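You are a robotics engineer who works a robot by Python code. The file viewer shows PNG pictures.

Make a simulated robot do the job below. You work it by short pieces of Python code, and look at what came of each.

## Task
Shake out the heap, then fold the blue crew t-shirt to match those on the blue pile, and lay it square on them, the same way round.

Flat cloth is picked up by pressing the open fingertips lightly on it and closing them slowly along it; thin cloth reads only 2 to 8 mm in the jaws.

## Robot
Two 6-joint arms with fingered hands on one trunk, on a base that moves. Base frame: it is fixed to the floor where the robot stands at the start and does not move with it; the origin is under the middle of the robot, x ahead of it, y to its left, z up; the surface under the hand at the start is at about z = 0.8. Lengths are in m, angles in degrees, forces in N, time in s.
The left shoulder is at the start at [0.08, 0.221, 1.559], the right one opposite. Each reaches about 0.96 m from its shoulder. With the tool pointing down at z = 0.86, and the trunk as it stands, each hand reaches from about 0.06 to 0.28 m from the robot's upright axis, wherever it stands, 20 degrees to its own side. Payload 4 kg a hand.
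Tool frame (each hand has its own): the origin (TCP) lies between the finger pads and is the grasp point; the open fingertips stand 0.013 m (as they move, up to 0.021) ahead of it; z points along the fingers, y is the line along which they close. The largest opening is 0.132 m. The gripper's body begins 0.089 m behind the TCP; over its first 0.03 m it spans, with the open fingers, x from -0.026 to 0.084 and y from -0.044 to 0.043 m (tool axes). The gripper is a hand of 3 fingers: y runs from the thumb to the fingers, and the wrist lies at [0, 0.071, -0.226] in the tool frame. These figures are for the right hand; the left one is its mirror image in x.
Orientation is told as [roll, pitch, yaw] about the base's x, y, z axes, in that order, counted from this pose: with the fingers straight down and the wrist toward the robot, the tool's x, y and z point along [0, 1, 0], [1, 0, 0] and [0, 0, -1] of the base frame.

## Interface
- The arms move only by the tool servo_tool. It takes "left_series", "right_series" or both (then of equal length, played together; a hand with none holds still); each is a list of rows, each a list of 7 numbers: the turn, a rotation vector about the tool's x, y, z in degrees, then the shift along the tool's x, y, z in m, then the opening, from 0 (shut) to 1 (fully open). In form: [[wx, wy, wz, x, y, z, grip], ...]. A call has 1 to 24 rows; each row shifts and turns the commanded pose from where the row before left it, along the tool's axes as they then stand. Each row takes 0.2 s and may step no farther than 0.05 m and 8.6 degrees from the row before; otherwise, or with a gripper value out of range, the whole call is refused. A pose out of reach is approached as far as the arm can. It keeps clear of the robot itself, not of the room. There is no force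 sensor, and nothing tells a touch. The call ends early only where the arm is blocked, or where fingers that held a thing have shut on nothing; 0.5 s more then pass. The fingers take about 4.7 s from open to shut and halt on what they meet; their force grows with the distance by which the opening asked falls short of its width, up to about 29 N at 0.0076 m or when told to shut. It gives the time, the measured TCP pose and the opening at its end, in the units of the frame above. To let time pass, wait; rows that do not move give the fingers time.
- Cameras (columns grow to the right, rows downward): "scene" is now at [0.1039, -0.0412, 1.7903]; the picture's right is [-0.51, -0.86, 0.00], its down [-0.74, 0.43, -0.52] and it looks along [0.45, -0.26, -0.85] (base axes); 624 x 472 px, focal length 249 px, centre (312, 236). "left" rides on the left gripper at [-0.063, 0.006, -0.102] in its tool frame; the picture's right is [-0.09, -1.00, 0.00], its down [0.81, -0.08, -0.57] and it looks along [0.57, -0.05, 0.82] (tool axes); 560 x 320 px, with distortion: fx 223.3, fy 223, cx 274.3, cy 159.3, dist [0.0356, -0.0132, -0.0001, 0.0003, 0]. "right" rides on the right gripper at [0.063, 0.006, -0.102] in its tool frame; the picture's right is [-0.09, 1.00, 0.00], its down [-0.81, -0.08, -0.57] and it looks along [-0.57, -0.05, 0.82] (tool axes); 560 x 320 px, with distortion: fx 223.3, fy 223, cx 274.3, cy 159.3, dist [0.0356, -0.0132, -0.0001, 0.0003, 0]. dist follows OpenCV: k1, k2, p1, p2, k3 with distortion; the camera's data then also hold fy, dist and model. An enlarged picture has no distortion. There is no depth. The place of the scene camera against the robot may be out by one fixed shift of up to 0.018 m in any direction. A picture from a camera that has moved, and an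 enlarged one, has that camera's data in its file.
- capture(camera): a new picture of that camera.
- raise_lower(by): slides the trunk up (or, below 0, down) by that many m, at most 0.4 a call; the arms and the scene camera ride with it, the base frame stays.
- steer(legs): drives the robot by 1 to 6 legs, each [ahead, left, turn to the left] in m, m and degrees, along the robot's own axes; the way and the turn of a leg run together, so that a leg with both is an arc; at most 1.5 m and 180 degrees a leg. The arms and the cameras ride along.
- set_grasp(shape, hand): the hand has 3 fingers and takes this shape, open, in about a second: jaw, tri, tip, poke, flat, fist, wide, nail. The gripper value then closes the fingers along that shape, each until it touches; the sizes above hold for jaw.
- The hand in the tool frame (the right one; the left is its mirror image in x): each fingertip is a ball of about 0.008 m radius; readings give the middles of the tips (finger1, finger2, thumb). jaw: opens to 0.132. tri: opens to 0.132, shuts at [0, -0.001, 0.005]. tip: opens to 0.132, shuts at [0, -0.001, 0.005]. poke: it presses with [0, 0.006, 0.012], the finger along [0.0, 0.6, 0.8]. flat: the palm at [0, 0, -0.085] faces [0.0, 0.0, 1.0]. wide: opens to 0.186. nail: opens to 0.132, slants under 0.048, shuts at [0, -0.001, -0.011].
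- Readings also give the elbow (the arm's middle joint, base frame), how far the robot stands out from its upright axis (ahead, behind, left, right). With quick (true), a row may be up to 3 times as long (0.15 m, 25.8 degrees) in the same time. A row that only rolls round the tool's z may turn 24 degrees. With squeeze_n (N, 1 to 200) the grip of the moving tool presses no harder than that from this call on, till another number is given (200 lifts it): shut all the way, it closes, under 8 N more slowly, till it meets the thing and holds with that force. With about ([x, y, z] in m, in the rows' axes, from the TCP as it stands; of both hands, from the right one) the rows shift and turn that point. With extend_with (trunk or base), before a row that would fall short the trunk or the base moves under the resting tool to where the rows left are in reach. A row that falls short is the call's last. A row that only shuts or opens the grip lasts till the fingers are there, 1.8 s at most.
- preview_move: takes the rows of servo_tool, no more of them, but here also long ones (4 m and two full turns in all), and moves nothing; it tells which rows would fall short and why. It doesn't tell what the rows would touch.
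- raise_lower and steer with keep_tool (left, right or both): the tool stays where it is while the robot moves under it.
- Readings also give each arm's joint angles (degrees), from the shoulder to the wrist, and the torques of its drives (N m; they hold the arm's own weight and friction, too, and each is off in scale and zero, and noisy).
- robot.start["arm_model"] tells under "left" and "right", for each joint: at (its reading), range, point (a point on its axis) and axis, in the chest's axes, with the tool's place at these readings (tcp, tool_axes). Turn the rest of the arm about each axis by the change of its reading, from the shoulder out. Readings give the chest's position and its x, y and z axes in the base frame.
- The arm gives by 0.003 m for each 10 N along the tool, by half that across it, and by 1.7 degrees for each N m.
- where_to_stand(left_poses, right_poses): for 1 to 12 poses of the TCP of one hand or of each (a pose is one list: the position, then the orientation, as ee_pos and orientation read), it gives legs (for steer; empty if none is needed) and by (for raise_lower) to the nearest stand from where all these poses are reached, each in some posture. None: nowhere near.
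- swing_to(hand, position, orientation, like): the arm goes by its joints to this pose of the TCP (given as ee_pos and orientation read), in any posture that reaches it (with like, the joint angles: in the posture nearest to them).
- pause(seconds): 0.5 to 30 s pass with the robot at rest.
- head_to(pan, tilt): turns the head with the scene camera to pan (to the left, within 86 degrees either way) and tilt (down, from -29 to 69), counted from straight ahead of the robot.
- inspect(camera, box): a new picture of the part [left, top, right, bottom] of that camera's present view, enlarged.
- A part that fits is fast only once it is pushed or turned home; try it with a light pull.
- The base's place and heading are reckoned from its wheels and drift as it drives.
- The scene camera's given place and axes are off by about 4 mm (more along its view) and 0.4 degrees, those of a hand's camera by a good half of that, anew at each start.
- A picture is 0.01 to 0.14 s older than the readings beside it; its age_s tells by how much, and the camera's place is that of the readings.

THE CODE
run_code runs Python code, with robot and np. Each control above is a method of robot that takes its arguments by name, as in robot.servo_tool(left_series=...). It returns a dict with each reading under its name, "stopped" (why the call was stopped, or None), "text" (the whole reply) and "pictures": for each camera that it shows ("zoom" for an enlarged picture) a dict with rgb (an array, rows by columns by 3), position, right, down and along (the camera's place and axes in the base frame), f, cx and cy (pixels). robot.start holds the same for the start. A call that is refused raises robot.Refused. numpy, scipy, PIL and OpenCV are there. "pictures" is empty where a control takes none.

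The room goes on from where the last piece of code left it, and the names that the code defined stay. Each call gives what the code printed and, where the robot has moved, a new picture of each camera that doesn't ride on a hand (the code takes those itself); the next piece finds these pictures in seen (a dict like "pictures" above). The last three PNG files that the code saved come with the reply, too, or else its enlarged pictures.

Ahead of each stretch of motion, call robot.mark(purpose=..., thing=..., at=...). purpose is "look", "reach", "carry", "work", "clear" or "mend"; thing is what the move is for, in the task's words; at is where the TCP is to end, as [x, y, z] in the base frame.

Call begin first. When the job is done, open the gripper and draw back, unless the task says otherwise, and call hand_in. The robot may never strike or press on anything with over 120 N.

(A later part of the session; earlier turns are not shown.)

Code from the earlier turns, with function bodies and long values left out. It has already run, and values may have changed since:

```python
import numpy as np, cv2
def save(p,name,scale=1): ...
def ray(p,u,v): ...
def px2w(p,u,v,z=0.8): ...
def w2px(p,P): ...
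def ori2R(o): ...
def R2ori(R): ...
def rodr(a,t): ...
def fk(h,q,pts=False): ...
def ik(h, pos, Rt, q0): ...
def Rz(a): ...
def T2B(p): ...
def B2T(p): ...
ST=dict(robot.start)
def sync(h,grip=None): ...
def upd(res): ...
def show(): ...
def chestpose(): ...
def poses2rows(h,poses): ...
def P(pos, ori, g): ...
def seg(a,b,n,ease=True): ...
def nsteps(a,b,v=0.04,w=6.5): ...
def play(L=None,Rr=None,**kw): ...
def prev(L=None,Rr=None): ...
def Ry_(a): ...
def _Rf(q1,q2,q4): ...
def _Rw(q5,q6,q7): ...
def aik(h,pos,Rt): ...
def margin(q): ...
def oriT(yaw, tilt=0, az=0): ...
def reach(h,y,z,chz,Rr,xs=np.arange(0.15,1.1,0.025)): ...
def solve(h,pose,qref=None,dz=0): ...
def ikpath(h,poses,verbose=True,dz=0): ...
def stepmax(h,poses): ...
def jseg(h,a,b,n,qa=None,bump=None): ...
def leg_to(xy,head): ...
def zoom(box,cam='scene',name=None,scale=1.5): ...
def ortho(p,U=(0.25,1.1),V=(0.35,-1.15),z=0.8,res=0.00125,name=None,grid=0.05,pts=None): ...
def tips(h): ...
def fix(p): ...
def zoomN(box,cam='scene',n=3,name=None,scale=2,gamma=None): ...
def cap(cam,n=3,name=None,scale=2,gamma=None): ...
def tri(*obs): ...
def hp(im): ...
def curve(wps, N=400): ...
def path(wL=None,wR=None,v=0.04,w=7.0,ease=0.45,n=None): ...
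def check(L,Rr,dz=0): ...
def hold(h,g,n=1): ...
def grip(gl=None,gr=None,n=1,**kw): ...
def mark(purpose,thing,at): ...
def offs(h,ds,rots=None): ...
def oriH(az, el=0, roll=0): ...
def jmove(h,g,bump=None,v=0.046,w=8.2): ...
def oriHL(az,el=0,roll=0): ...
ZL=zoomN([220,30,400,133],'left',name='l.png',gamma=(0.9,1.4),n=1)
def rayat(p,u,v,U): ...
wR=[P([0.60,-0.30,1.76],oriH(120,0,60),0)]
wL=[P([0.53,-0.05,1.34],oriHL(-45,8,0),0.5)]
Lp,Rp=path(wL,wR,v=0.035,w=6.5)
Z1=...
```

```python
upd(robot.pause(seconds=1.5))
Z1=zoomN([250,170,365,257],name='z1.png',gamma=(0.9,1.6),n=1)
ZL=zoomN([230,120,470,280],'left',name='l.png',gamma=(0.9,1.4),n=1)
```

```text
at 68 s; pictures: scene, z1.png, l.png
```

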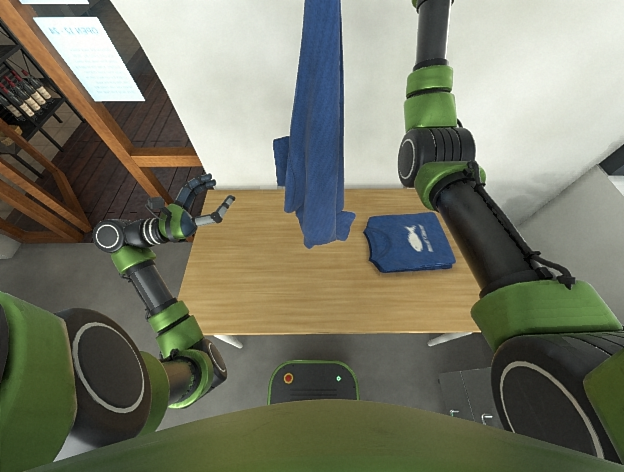

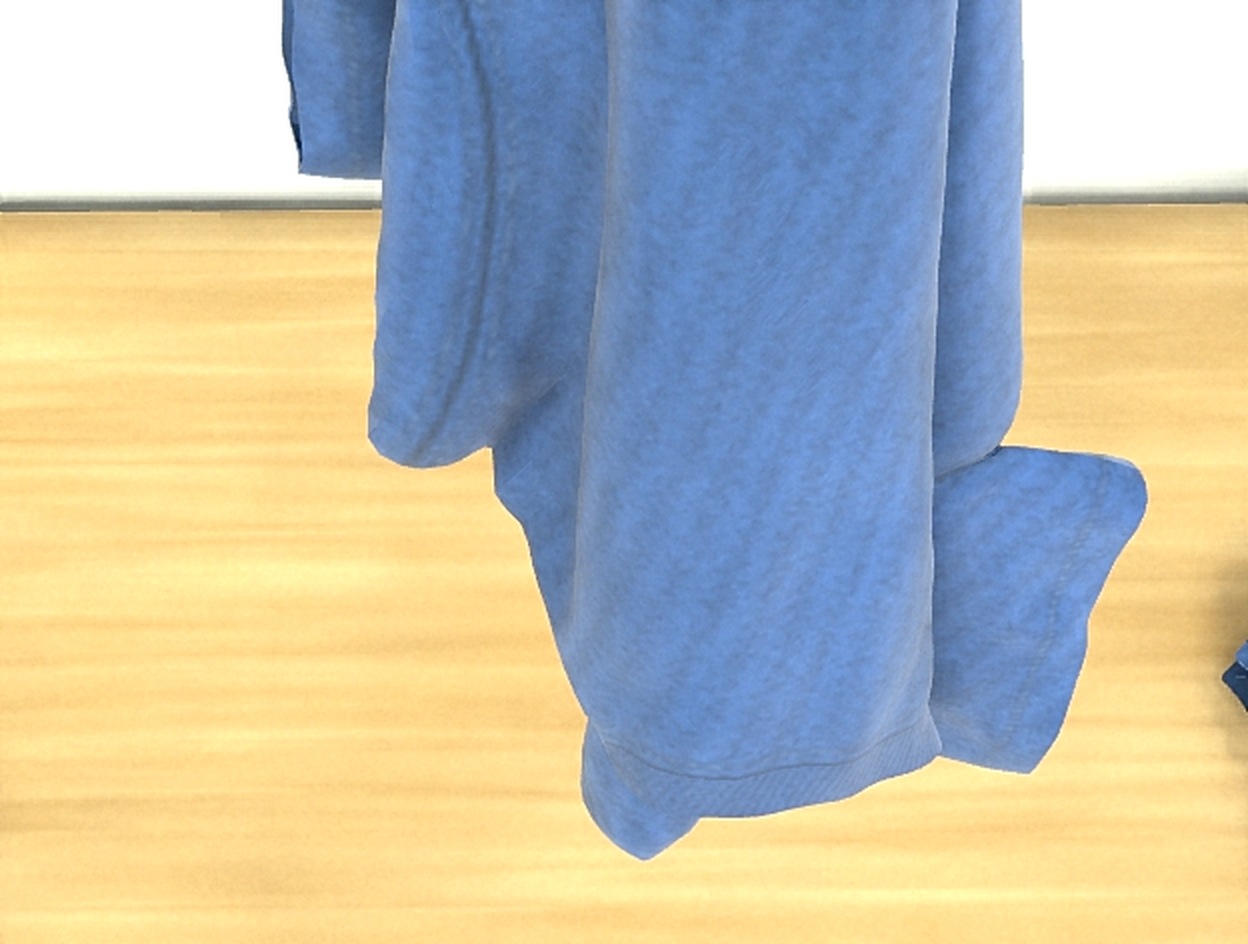

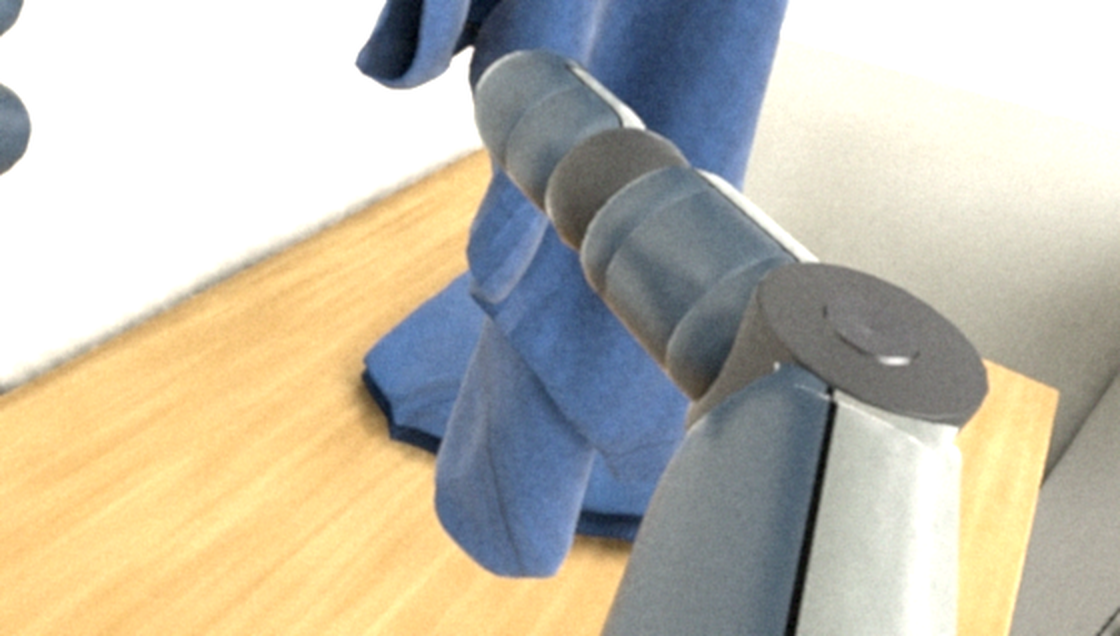

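```python
pos=[0.60,-0.32,1.76]
for key in ((100,10,0),(85,20,-45),(85,25,-90),(100,15,-135),(115,0,-180),(125,0,-180),(125,-20,-180)):
    q=solve('right',P(pos,oriH(*key),0),np.array([0,70,0,90,90,-100,0.])); print(key,q.round(0),round(margin(q)))
wR=[P(pos,oriH(*k),0) for k in ((100,12,0),(88,25,-45),(88,28,-90),(100,18,-135),(120,-10,-180))]
_,Rp=path(None,wR,w=8.2); check(None,Rp)
```

```text
(100, 10, 0) [   2.   71.    0.   71.  140. -113.   60.] 2
(85, 20, -45) [   5.   65.    0.   91.  112. -110.   19.] 5
(85, 25, -90) [   6.   61.    0.  102.   87. -105.  -17.] 10
(100, 15, -135) [   6.   65.    0.   98.   75. -100.  -62.] 15
(115, 0, -180) [   6.   69.    0.   88.   81.  -86. -113.] 29
(125, 0, -180) [   4.   72.    0.   78.   89.  -90. -120.] 25
(125, -20, -180) [   3.   83.    0.   71.   80. -102. -130.] 13
right margins [15, 15, 15, 12, 10, 8, 6, 5, 4, 3, 3, 3, 4, 5, 6, 7, 7, 8, 9, 10, 12, 12, 13, 14, 15, 17, 18, 19, 20, 20, 21, 21, 21, 20] maxjump 9.2 end q [   5.   76.    0.   79.   82.  -95. -121.]
  n 34 step (np.float64(8.0), np.float64(0.004))
at 68 s; pictures: none, as the robot has not moved
```

```python
mark('work','the blue t-shirt (turn its hem corner to the left hand)',pos); play(None,Rp); upd(robot.pause(seconds=2)); show()
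Z1=zoomN([230,60,390,260],name='z1.png',gamma=(0.9,1.5),n=1)
Lc=cap('left',name='l.png',gamma=(0.9,1.3),n=1)
Rc=cap('right',name='r.png',gamma=(0.9,1.3),n=1)
```

```text
left T [ 0.5296 -0.0503  1.3405] [-97.8  -0.3  45. ] w 0.0653 err [-0.5 -0.1  0.5] q [35.1, 3.5, 0.0, 114.2, 110.4, -113.3, 28.0]
right T [ 0.5995 -0.3206  1.7606] [ -79.9    0.  -150.2] w 0.0 err [-0.7 -0.4  0.6] q [4.7, 75.7, 0.0, 81.0, 81.8, -94.8, -120.0]
t 78.6 stopped None base [-0.08, -0.2732, -21.3] chest [-0.0741, -0.2718, 1.5586]
at 79 s; pictures: scene, z1.png, l.png, r.png
```

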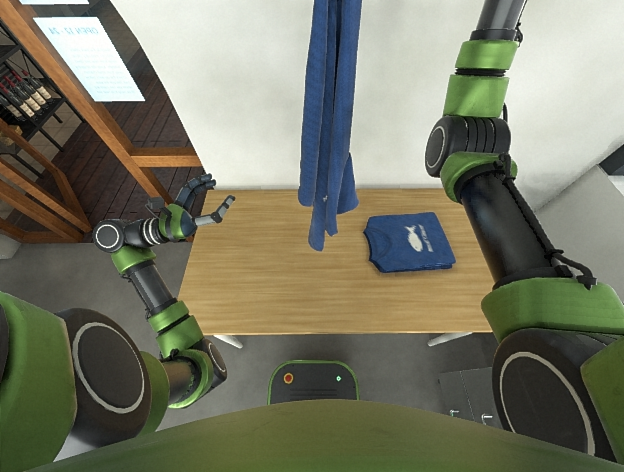

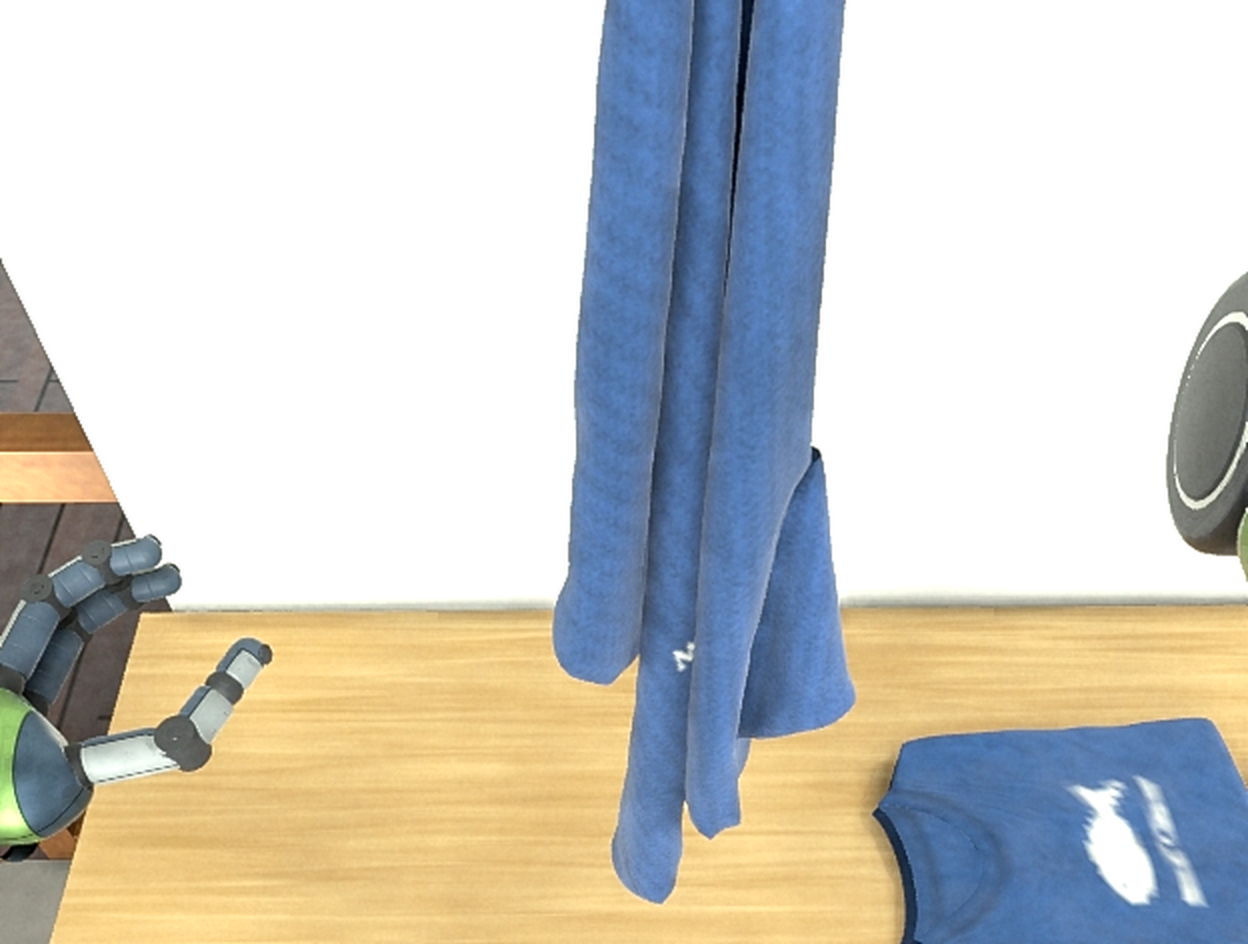

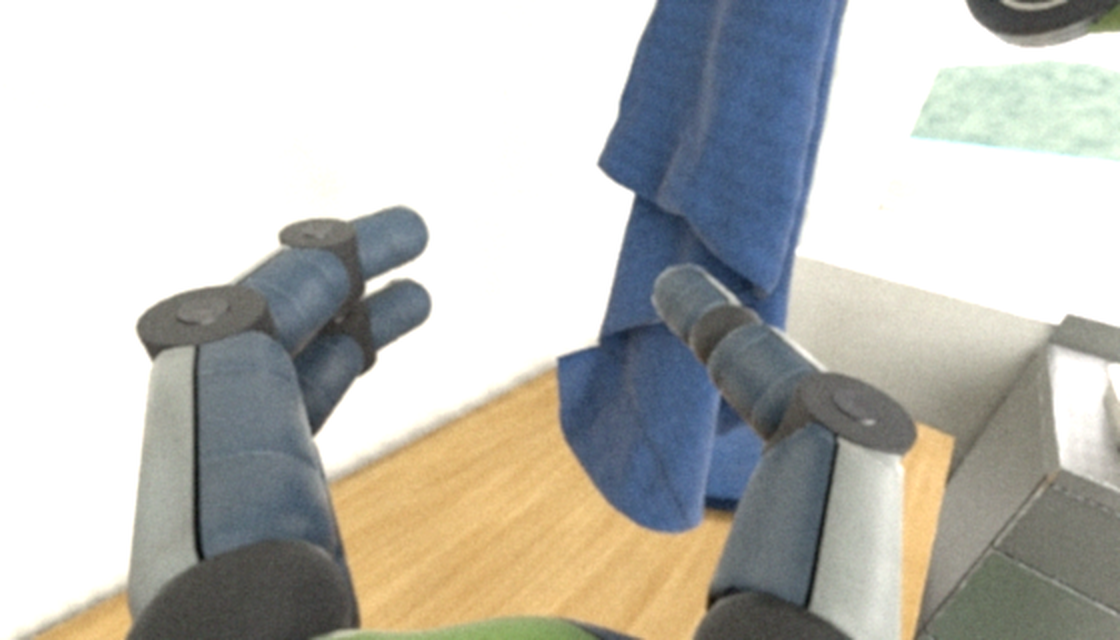

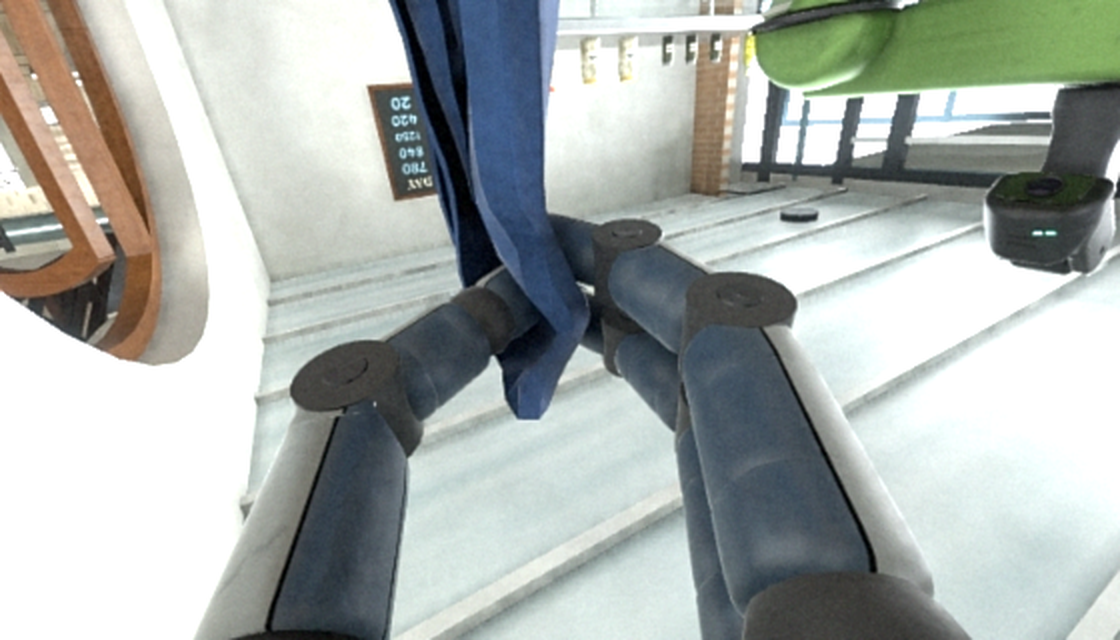

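```python
print('near fold bottom',tri((Z1,610/2,683/2),(Lc,768/2,293/2)))
print('bulge',tri((Z1,555/2,630/2),(Lc,662/2,200/2)))
for V in (-0.22,-0.24,-0.26,-0.28,-0.3):
    o=B2T(Lc['position']); d=B2T(ray(Lc,598/2,162/2)); X=o+d*(V-o[1])/d[1]; u,v=w2px(Z1,T2B(X)); 
    d2=B2T(ray(Lc,662/2,200/2)); X2=o+d2*(V-o[1])/d2[1]
    print(X.round(3),int(u*2),int(v*2),X2.round(3))
for pos in ([0.5,-0.34,1.76],[0.45,-0.4,1.76],[0.52,-0.4,1.8]):
  for az in (150,165,180,195):
    for el,roll in ((0,-180),(15,-180),(0,-210)):
        q=solve('right',P(pos,oriH(az,el,roll),0)); print(pos,az,el,roll,None if q is None else (q.round(0),round(margin(q))))
for pos in ([0.52,-0.27,1.31],[0.48,-0.33,1.31]):
  for az,el,roll in ((-65,0,0),(-80,0,0),(-90,0,0),(-90,0,25),(-100,0,35)):
    q=solve('left',P(pos,oriHL(az,el,roll),0)); print(pos,az,roll,None if q is None else (q.round(0),round(margin(q))))
```

```text
near fold bottom (array([ 0.5315, -0.2605,  1.2842]), [0.0003, 0.0003])
bulge (array([ 0.5754, -0.2235,  1.3168]), [0.0268, 0.0268])
[ 0.649 -0.22   1.347] 536 445 [ 0.596 -0.22   1.333]
[ 0.665 -0.24   1.344] 573 431 [ 0.608 -0.24   1.329]
[ 0.68  -0.26   1.341] 609 417 [ 0.619 -0.26   1.325]
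[ 0.695 -0.28   1.337] 643 405 [ 0.63 -0.28  1.32]
[ 0.711 -0.3    1.334] 676 392 [ 0.641 -0.3    1.316]
[0.5, -0.34, 1.76] 150 0 -180 (array([   1.,   71.,    0.,   81.,  109., -100., -116.]), 15)
[0.5, -0.34, 1.76] 150 15 -180 (array([   1.,   63.,    0.,   88.,  113.,  -90., -108.]), 25)
[0.5, -0.34, 1.76] 150 0 -210 (array([   0.,   67.,    0.,   83.,  120.,  -85., -141.]), 30)
[0.5, -0.34, 1.76] 165 0 -180 (array([  -4.,   75.,    0.,   70.,  117., -108., -121.]), 7)
[0.5, -0.34, 1.76] 165 15 -180 (array([  -4.,   67.,    0.,   77.,  121.,  -98., -111.]), 17)
[0.5, -0.34, 1.76] 165 0 -210 (array([  -4.,   71.,    0.,   72.,  129.,  -94., -143.]), 21)
[0.5, -0.34, 1.76] 180 0 -180 (array([  -8.,   80.,    0.,   59.,  124., -116., -124.]), -1)
[0.5, -0.34, 1.76] 180 15 -180 (array([  -9.,   71.,    0.,   67.,  129., -106., -112.]), 9)
[0.5, -0.34, 1.76] 180 0 -210 (array([  -9.,   75.,    0.,   62.,  136., -103., -143.]), 12)
[0.5, -0.34, 1.76] 195 0 -180 (array([ -14.,   83.,    0.,   50.,  131., -125., -124.]), -10)
[0.5, -0.34, 1.76] 195 15 -180 (array([ -14.,   74.,    0.,   60.,  137., -114., -111.]), 1)
[0.5, -0.34, 1.76] 195 0 -210 (array([ -14.,   78.,    0.,   54.,  144., -111., -141.]), 4)
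[0.45, -0.4, 1.76] 150 0 -180 (array([   8.,   68.,    0.,   92.,  117.,  -99., -108.]), 16)
[0.45, -0.4, 1.76] 150 15 -180 (array([   8.,   59.,    0.,   98.,  119.,  -89., -100.]), 26)
[0.45, -0.4, 1.76] 150 0 -210 (array([   7.,   63.,    0.,   94.,  125.,  -84., -133.]), 31)
[0.45, -0.4, 1.76] 165 0 -180 (array([   2.,   70.,    0.,   84.,  125., -105., -111.]), 10)
[0.45, -0.4, 1.76] 165 15 -180 (array([   2.,   62.,    0.,   90.,  128.,  -96., -102.]), 19)
[0.45, -0.4, 1.76] 165 0 -210 (array([   1.,   66.,    0.,   86.,  134.,  -90., -135.]), 25)
[0.45, -0.4, 1.76] 180 0 -180 (array([  -3.,   73.,    0.,   77.,  133., -112., -112.]), 3)
[0.45, -0.4, 1.76] 180 15 -180 (array([  -3.,   64.,    0.,   84.,  136., -102., -102.]), 13)
[0.45, -0.4, 1.76] 180 0 -210 (array([  -4.,   68.,    0.,   80.,  142.,  -96., -134.]), 19)
[0.45, -0.4, 1.76] 195 0 -180 (array([  -9.,   74.,    0.,   72.,  141., -117., -110.]), -2)
[0.45, -0.4, 1.76] 195 15 -180 (array([  -9.,   66.,    0.,   79.,  144., -107., -100.]), 8)
[0.45, -0.4, 1.76] 195 0 -210 (array([ -10.,   70.,    0.,   76.,  150., -102., -131.]), 13)
[0.52, -0.4, 1.8] 150 0 -180 (array([   7.,   79.,    0.,   70.,  114., -104., -118.]), 11)
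[0.52, -0.4, 1.8] 150 15 -180 (array([   7.,   70.,    0.,   78.,  118.,  -93., -108.]), 22)
[0.52, -0.4, 1.8] 150 0 -210 (array([   6.,   75.,    0.,   73.,  125.,  -89., -142.]), 26)
[0.52, -0.4, 1.8] 165 0 -180 (array([   2.,   84.,    0.,   58.,  121., -112., -122.]), 3)
[0.52, -0.4, 1.8] 165 15 -180 (array([   2.,   74.,    0.,   68.,  126., -102., -111.]), 13)
[0.52, -0.4, 1.8] 165 0 -210 (array([   1.,   79.,    0.,   62.,  133.,  -98., -143.]), 17)
[0.52, -0.4, 1.8] 180 0 -180 (array([  -3.,   88.,    0.,   47.,  127., -121., -124.]), -6)
[0.52, -0.4, 1.8] 180 15 -180 (array([  -3.,   78.,    0.,   59.,  134., -110., -111.]), 5)
[0.52, -0.4, 1.8] 180 0 -210 (array([  -4.,   83.,    0.,   52.,  141., -107., -142.]), 8)
[0.52, -0.4, 1.8] 195 0 -180 (array([  -8.,   92.,    0.,   37.,  134., -130., -124.]), -15)
[0.52, -0.4, 1.8] 195 15 -180 (array([  -8.,   81.,    0.,   52.,  142., -118., -108.]), -3)
[0.52, -0.4, 1.8] 195 0 -210 (array([  -9.,   86.,    0.,   45.,  149., -114., -138.]), 1)
[0.52, -0.27, 1.31] -65 0 (array([   4.,    4.,    0.,  113.,   99., -107.,   28.]), 8)
[0.52, -0.27, 1.31] -80 0 (array([   3.,   13.,    0.,  102.,  105., -120.,   29.]), -5)
[0.52, -0.27, 1.31] -90 0 (array([   2.,   19.,    0.,   94.,  109., -128.,   29.]), -13)
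[0.52, -0.27, 1.31] -90 25 (array([   2.,   17.,    0.,   91.,  121., -120.,   51.]), -5)
[0.52, -0.27, 1.31] -100 35 (array([   0.,   21.,    0.,   83.,  128., -123.,   63.]), -8)
[0.48, -0.33, 1.31] -65 0 (array([ -6.,  -2.,   0., 120.,  94., -98.,  28.]), 17)
[0.48, -0.33, 1.31] -80 0 (array([  -5.,    7.,    0.,  109.,  102., -112.,   29.]), 3)
[0.48, -0.33, 1.31] -90 0 (array([  -6.,   13.,    0.,  101.,  106., -121.,   29.]), -6)
[0.48, -0.33, 1.31] -90 25 (array([  -6.,   11.,    0.,   99.,  118., -112.,   50.]), 3)
[0.48, -0.33, 1.31] -100 35 (array([  -7.,   16.,    0.,   91.,  125., -116.,   60.]), -1)
at 79 s; pictures: none, as the robot has not moved
```

```python
wR=[P([0.50,-0.41,1.76],oriH(180,12,-192),0)]
wL=[P([0.485,-0.19,1.36],oriHL(-62,0,5),0.55)]
Lp,Rp=path(wL,wR,v=0.03,w=6)
if check(Lp,Rp):
    mark('reach','the second hem corner of the blue t-shirt',[0.5,-0.31,1.36]); play(Lp,Rp); upd(robot.pause(seconds=2.5)); show()
    Z1=zoomN([250,110,420,240],name='z1.png',gamma=(0.9,1.5),n=1)
    Lc=cap('left',name='l.png',gamma=(0.9,1.3),n=1)
```

```text
left margins [2, 2, 2, 2, 2, 2, 2, 3, 3, 3, 4, 4, 4] maxjump 1.7 end q [  17.    2.    0.  123.  110. -111.   44.]
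  n 13 step (np.float64(1.7), np.float64(0.013))
right margins [20, 20, 19, 18, 16, 15, 14, 13, 12, 11, 11, 11, 11] maxjump 5.2 end q [  -2.   70.    0.   70.  138. -104. -119.]
  n 13 step (np.float64(5.6), np.float64(0.012))
left T [ 0.4845 -0.1903  1.36  ] [-90.1   4.9  28.3] w 0.0718 err [-0.6 -0.1  0. ] q [17.4, 1.4, 0.0, 124.6, 110.4, -110.8, 44.1]
right T [ 0.4992 -0.411   1.7605] [-102.4   11.8  -92.6] w 0.0 err [-1.1 -0.6  0.5] q [-2.3, 69.0, 0.0, 71.7, 138.0, -102.6, -117.7]
t 85.5 stopped None base [-0.08, -0.2732, -21.3] chest [-0.0742, -0.2719, 1.5586]
at 86 s; pictures: scene, z1.png, l.png
```

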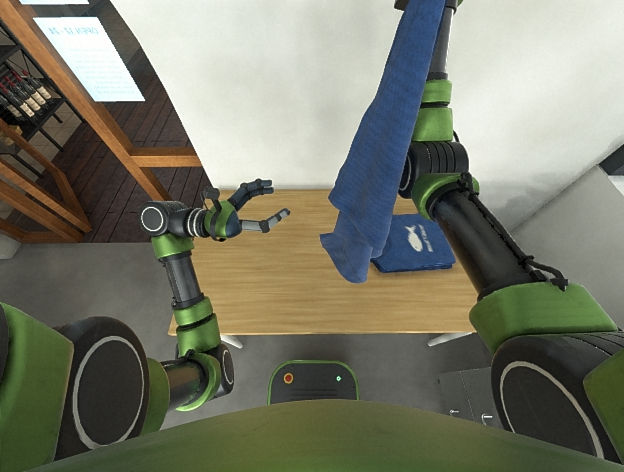

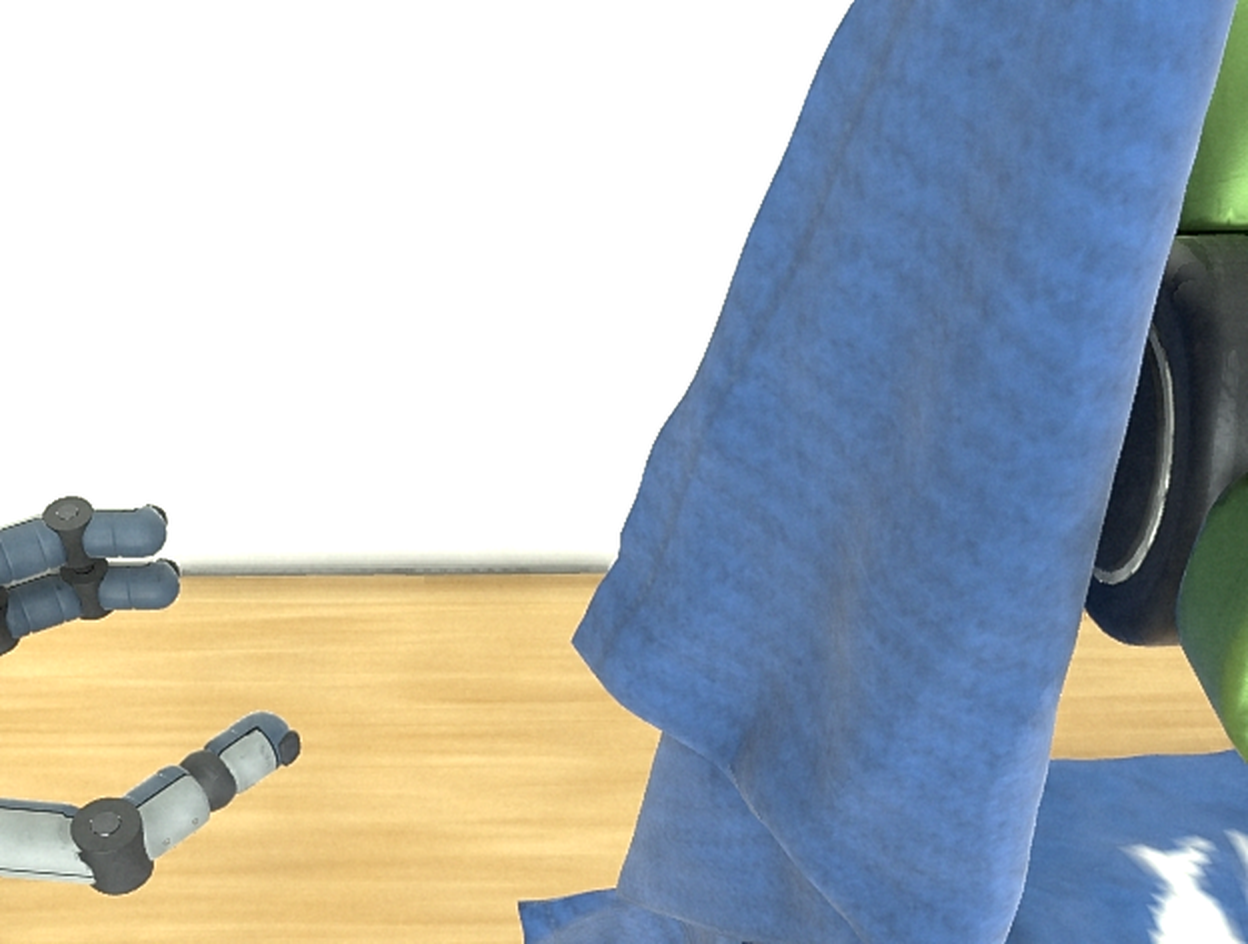

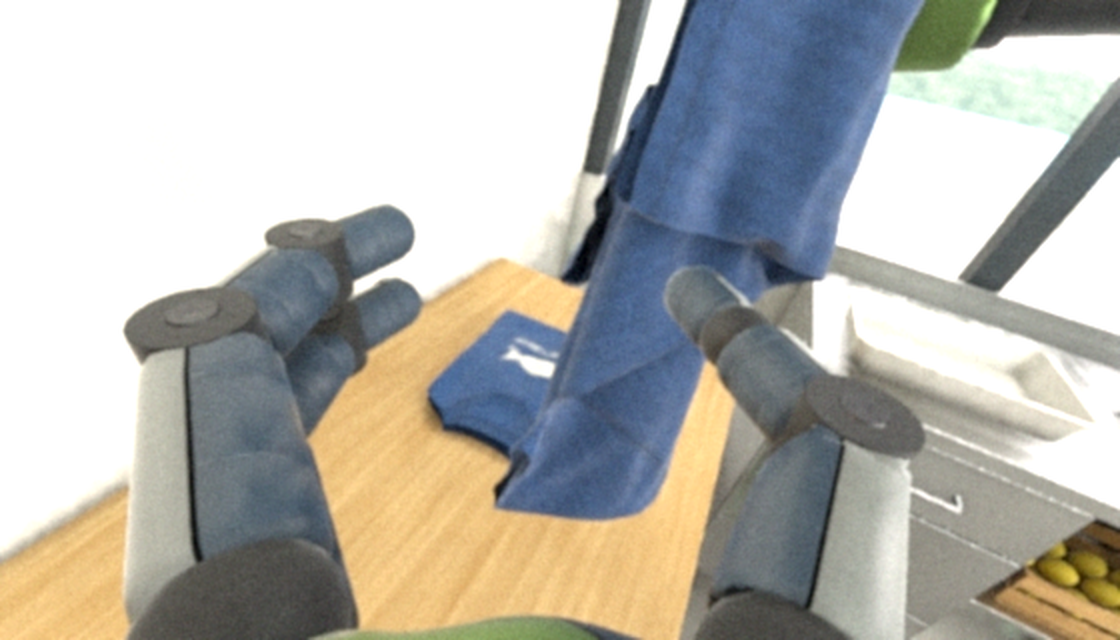

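```python
Z1=zoomN([290,160,394,238],name='z1.png',gamma=(0.9,1.5),n=1)
ZL=zoomN([260,40,430,137],'left',name='l.png',gamma=(0.9,1.4),n=1)
def bluemask(p):
    a=np.asarray(p['rgb']).astype(int); return (a[...,2]-a[...,0]>35)
print(tri((cap('scene',1),329,197),(Lc,615/2,195/2)))
```

```text
(array([ 0.5067, -0.3128,  1.3478]), [0.0033, 0.0033])
at 89 s; pictures: z1.png, l.png
```

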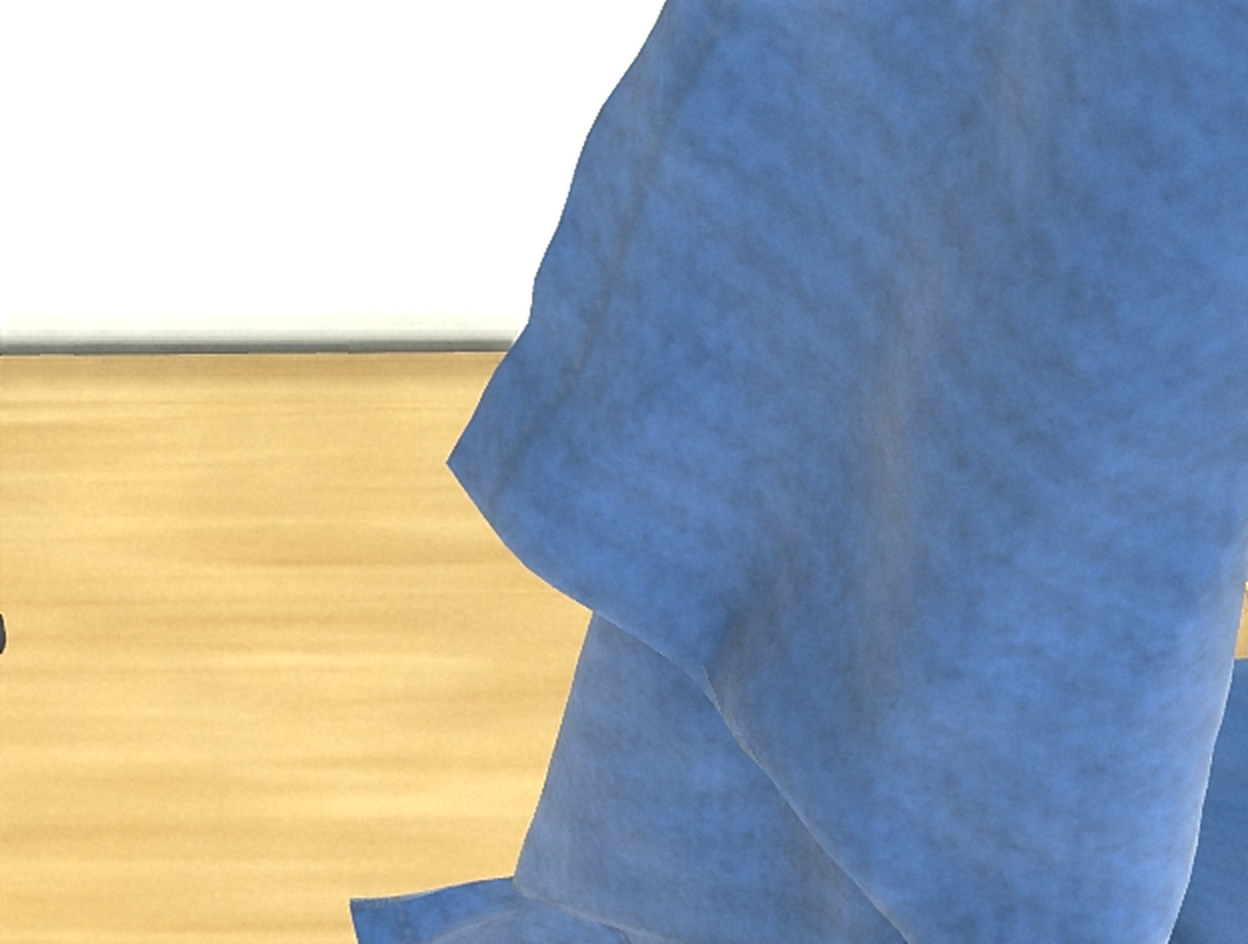

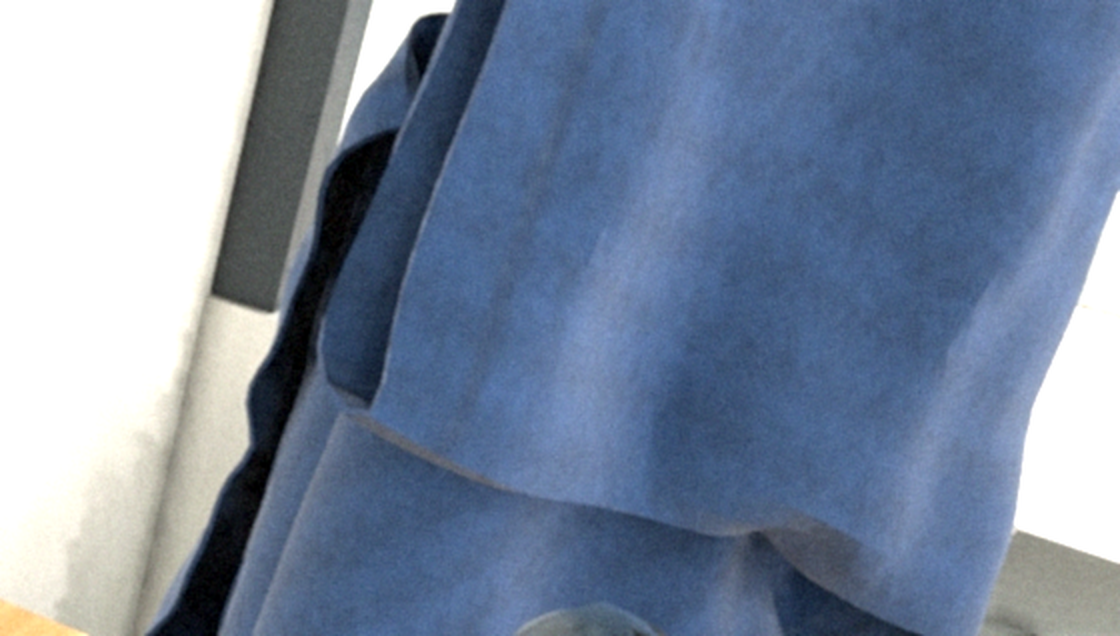

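```python
C,e=tri((Z1,447/2,461/2),(ZL,368/2,408/2)); print(C,e)
C2,e2=tri((Z1,494/2,522/2),(ZL,455/2,462/2)); print(C2,e2)
C3,e3=tri((Z1,703/2,665/2),(ZL,750/2,532/2)); print(C3,e3)
d=C3-C; d/=np.linalg.norm(d); print(d, np.degrees(np.arctan2(d[1],d[0])))
Rg=oriHL(-80,0,10)
tgt=C+0.028*d+np.array([0,0,0.026]); print(tgt)
Lp,_=path([P(tgt-0.055*Rg[:,2]+np.array([0.004,0,0]),Rg,0.5),P(tgt,Rg,0.45)],None,v=0.025,w=6)
ok=check(Lp,None)
```

```text
[ 0.4989 -0.3084  1.3487] [0.0005, 0.0005]
[ 0.4865 -0.3171  1.3432] [0.001, 0.001]
[ 0.4472 -0.3528  1.3403] [0.0071, 0.0071]
[-0.75293666 -0.64662259 -0.122334  ] -139.34399031877442
[ 0.47781777 -0.32650543  1.37127465]
left margins [4, 4, 3, 3, 3, 6, 8, 9] maxjump 3.6 end q [  -4.   10.    0.  115.  110. -106.   46.]
  n 8 step (np.float64(4.8), np.float64(0.021))
at 89 s; pictures: none, as the robot has not moved
```

```python
Rg=oriHL(-84,0,10)
tgt=C+0.016*d+0.018*Rg[:,2]+np.array([0,0,0.024]); print(tgt)
Lp,_=path([P(tgt-0.06*Rg[:,2]+np.array([0.002,0,0]),Rg,0.58),P(tgt,Rg,0.58)],None,v=0.025,w=6)
if check(Lp,None):
    mark('reach','the second hem corner of the blue t-shirt',tgt); play(Lp)
    cap('left',name='l0.png',gamma=(0.9,1.3),n=1)
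    grip(gl=0,n=2); show(); print(ST['left_fingertips'])
    cap('left',name='l.png',gamma=(0.9,1.3),n=1)
    Z1=zoomN([270,150,400,248],name='z1.png',gamma=(0.9,1.5),n=1)
```

```text
[ 0.48873453 -0.33664736  1.37074266]
left margins [4, 3, 2, 1, 1, 3, 5, 6] maxjump 3.8 end q [  -6.   14.    0.  109.  111. -109.   46.]
  n 8 step (np.float64(5.6), np.float64(0.023))
left T [ 0.4883 -0.3373  1.3704] [-89.8  10.1   6.1] w 0.0 err [-0.6 -0.5 -0.3] q [-5.8, 13.0, 0.0, 110.8, 111.3, -108.7, 46.6]
right T [ 0.4992 -0.4115  1.7605] [-102.4   11.8  -92.6] w 0.0 err [-1.3 -1.1  0.5] q [-2.3, 69.0, 0.0, 71.8, 138.0, -102.5, -117.6]
t 95.5 stopped None base [-0.08, -0.2732, -21.3] chest [-0.0739, -0.2725, 1.5586]
[[-0.0116, 0.0061, 0.0054], [0.0118, 0.0063, 0.0055], [0.0001, -0.0089, 0.0064]]
at 96 s; pictures: scene, l0.png, l.png, z1.png
```

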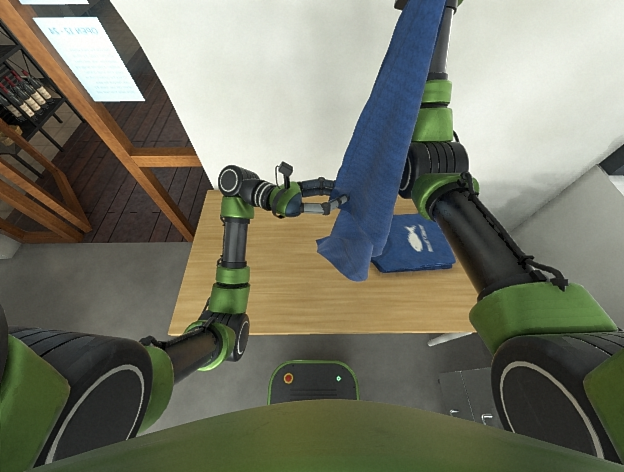

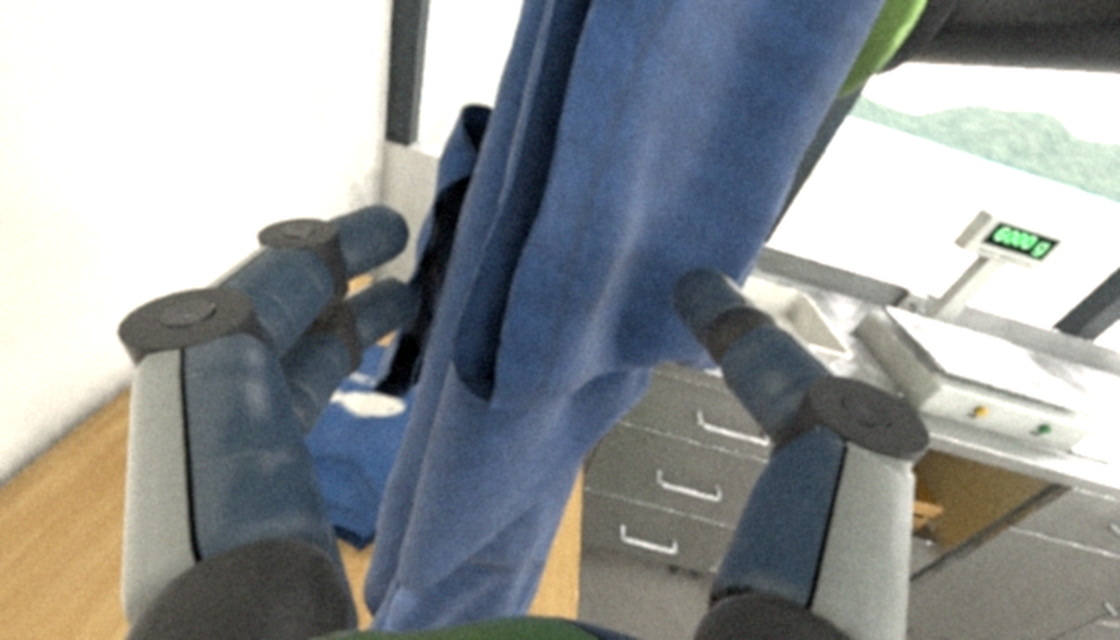

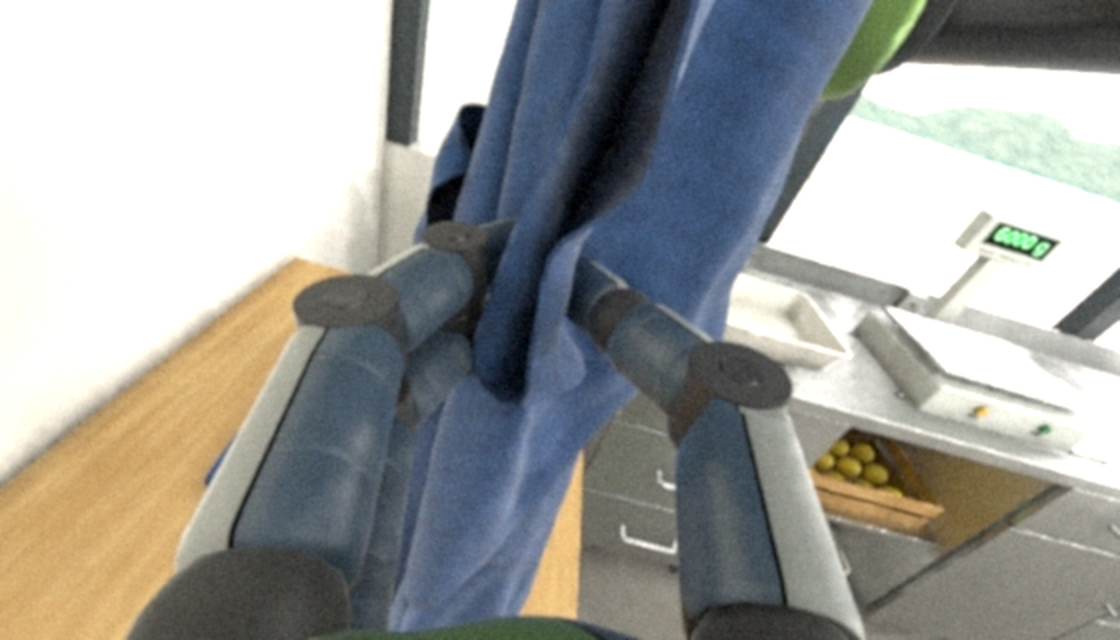

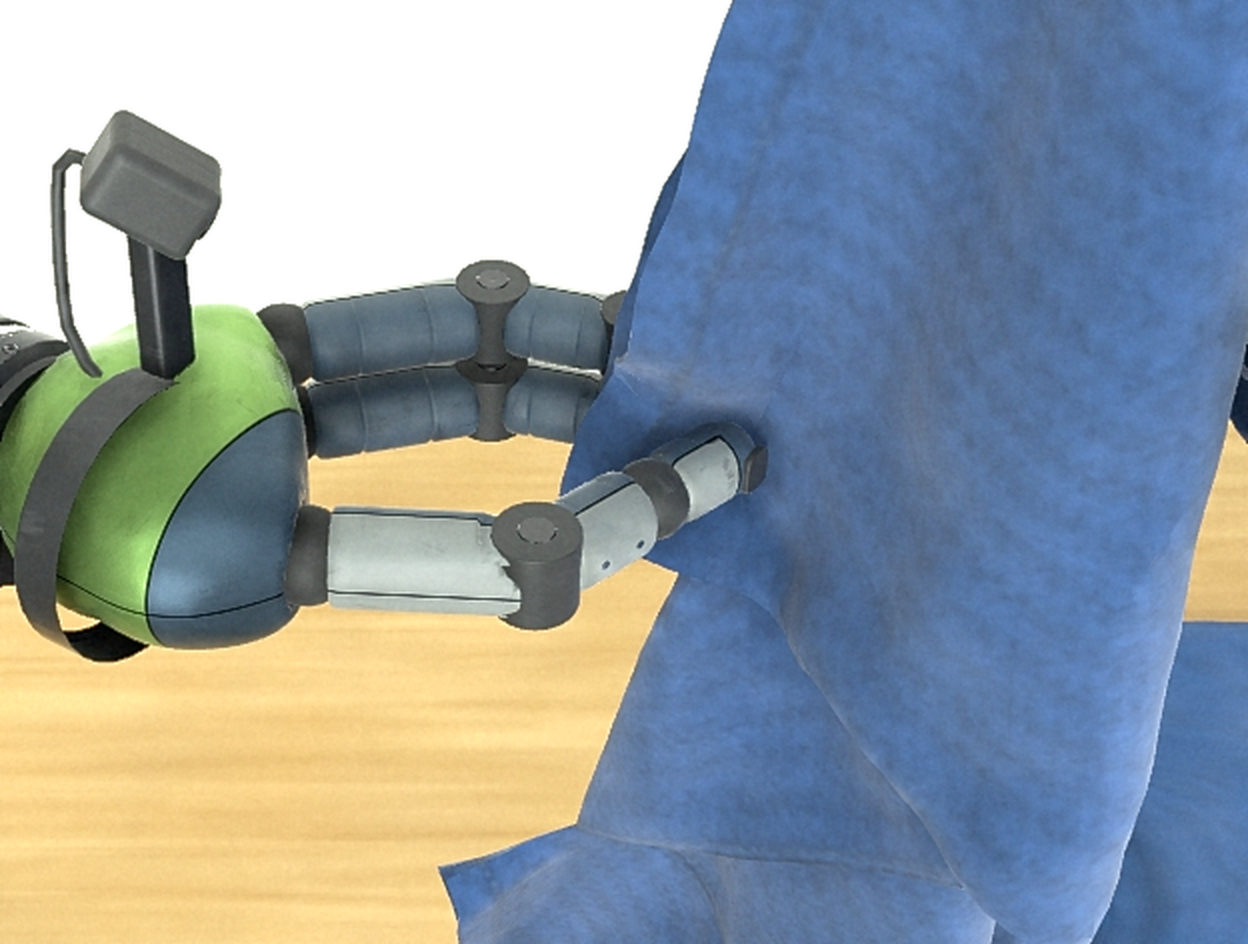

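```python
for az,el,roll in ((-60,0,0),(-70,0,20),(-70,-20,30),(-60,-20,40),(-75,0,0)):
    q=solve('left',P([0.62,-0.07,1.60],oriHL(az,el,roll),0)); print(az,el,roll,None if q is None else (q.round(0),round(margin(q))))
wR=[P([0.56,-0.45,1.70],oriH(140,5,-185),0),P([0.62,-0.46,1.60],oriH(100,-5,-180),0)]
wL=[P([0.55,-0.16,1.46],oriHL(-68,0,12),0),P([0.62,-0.07,1.60],oriHL(-62,0,20),0)]
Lp,Rp=path(wL,wR,v=0.035,w=7)
print([round(float(np.linalg.norm(a[0]-b[0])),3) for a,b in zip(Lp,Rp)])
ok=check(Lp,Rp)
```

```text
-60 0 0 (array([  26.,   47.,    0.,  101.,  121., -108.,   63.]), 7)
-70 0 20 (array([  24.,   48.,    0.,   93.,  132., -104.,   77.]), 11)
-70 -20 30 (array([  24.,   55.,    0.,   93.,  125., -107.,   99.]), 8)
-60 -20 40 (array([ 26.,  50.,   0., 104., 116., -94., 109.]), 21)
-75 0 0 (array([  24.,   53.,    0.,   87.,  131., -119.,   60.]), -4)
[0.393, 0.388, 0.384, 0.381, 0.379, 0.378, 0.377, 0.375, 0.375, 0.376, 0.378, 0.383, 0.387, 0.39]
left margins [6, 5, 5, 5, 5, 6, 7, 8, 9, 11, 12, 14, 16, 17] maxjump 4.2 end q [ 25.  44.   0. 100. 127. -98.  77.]
  n 14 step (np.float64(2.7), np.float64(0.034))
right margins [11, 11, 12, 12, 13, 14, 16, 17, 19, 21, 22, 24, 26, 26] maxjump 5.6 end q [  21.   50.    0.   98.   81.  -89. -125.]
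  n 14 step (np.float64(6.7), np.float64(0.02))
at 96 s; pictures: none, as the robot has not moved
```

```python
wL=[P([0.55,-0.16,1.46],oriHL(-68,-5,15),0),P([0.62,-0.07,1.60],oriHL(-66,-18,30),0)]
Lp,Rp=path(wL,wR,v=0.035,w=7)
if check(Lp,Rp):
    mark('work','the blue t-shirt (spread and shake out)',[0.62,-0.07,1.60]); play(Lp,Rp); show()
    Z0=zoomN([150,10,480,260],name='z0.png',gamma=(0.9,1.4),n=1)
    ds=[[0.0,0,0.08],[0.0,0,-0.05],[0,0,0.08],[0,0,-0.05],[0,0,0.0],[0,0,0]]
    Lp=offs('left',ds); Rp=offs('right',ds)
    if check(Lp,Rp): play(Lp,Rp,quick=True); upd(robot.pause(seconds=1)); show()
    Z1=zoomN([150,10,480,260],name='z1.png',gamma=(0.9,1.4),n=1)
```

```text
left margins [6, 5, 5, 5, 5, 6, 7, 8, 9, 9, 10, 11, 11, 12] maxjump 5.2 end q [  25.   53.    0.   97.  123. -103.   99.]
  n 14 step (np.float64(3.3), np.float64(0.034))
right margins [11, 11, 12, 12, 13, 14, 16, 17, 19, 21, 22, 24, 26, 26] maxjump 5.6 end q [  21.   50.    0.   98.   81.  -89. -125.]
  n 14 step (np.float64(6.7), np.float64(0.02))
left T [ 0.6193 -0.0705  1.6002] [-69.3  28.4  34.3] w 0.0 err [-0.8 -0.3  0.2] q [25.3, 52.4, 0.0, 98.2, 122.8, -102.8, 99.8]
right T [ 0.6191 -0.4607  1.601 ] [ -85.3    0.  -170.1] w 0.0 err [-1.1 -0.4  1. ] q [21.6, 49.9, 0.0, 99.7, 81.0, -88.8, -123.3]
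t 99.5 stopped None base [-0.08, -0.2732, -21.3] chest [-0.0734, -0.2723, 1.5586]
left margins [15, 9, 15, 9, 12, 12] maxjump 16.1 end q [  25.   53.    0.   97.  123. -103.   99.]
  n 6 step (np.float64(0.0), np.float64(0.13))
right margins [25, 27, 25, 27, 26, 26] maxjump 15.9 end q [  21.   50.    0.   98.   81.  -89. -125.]
  n 6 step (np.float64(0.0), np.float64(0.13))
left T [ 0.6192 -0.0705  1.6004] [-69.4  28.5  34.4] w 0.0 err [-0.9 -0.2  0.4] q [25.3, 52.3, 0.0, 98.3, 122.8, -102.7, 99.8]
right T [ 0.6192 -0.4604  1.6009] [ -85.    0. -170.] w 0.0 err [-0.9 -0.1  0.9] q [21.5, 50.0, 0.0, 99.6, 81.0, -89.0, -123.4]
t 103.0 stopped None base [-0.08, -0.2732, -21.3] chest [-0.0734, -0.2723, 1.5586]
at 103 s; pictures: scene, z0.png, z1.png
```

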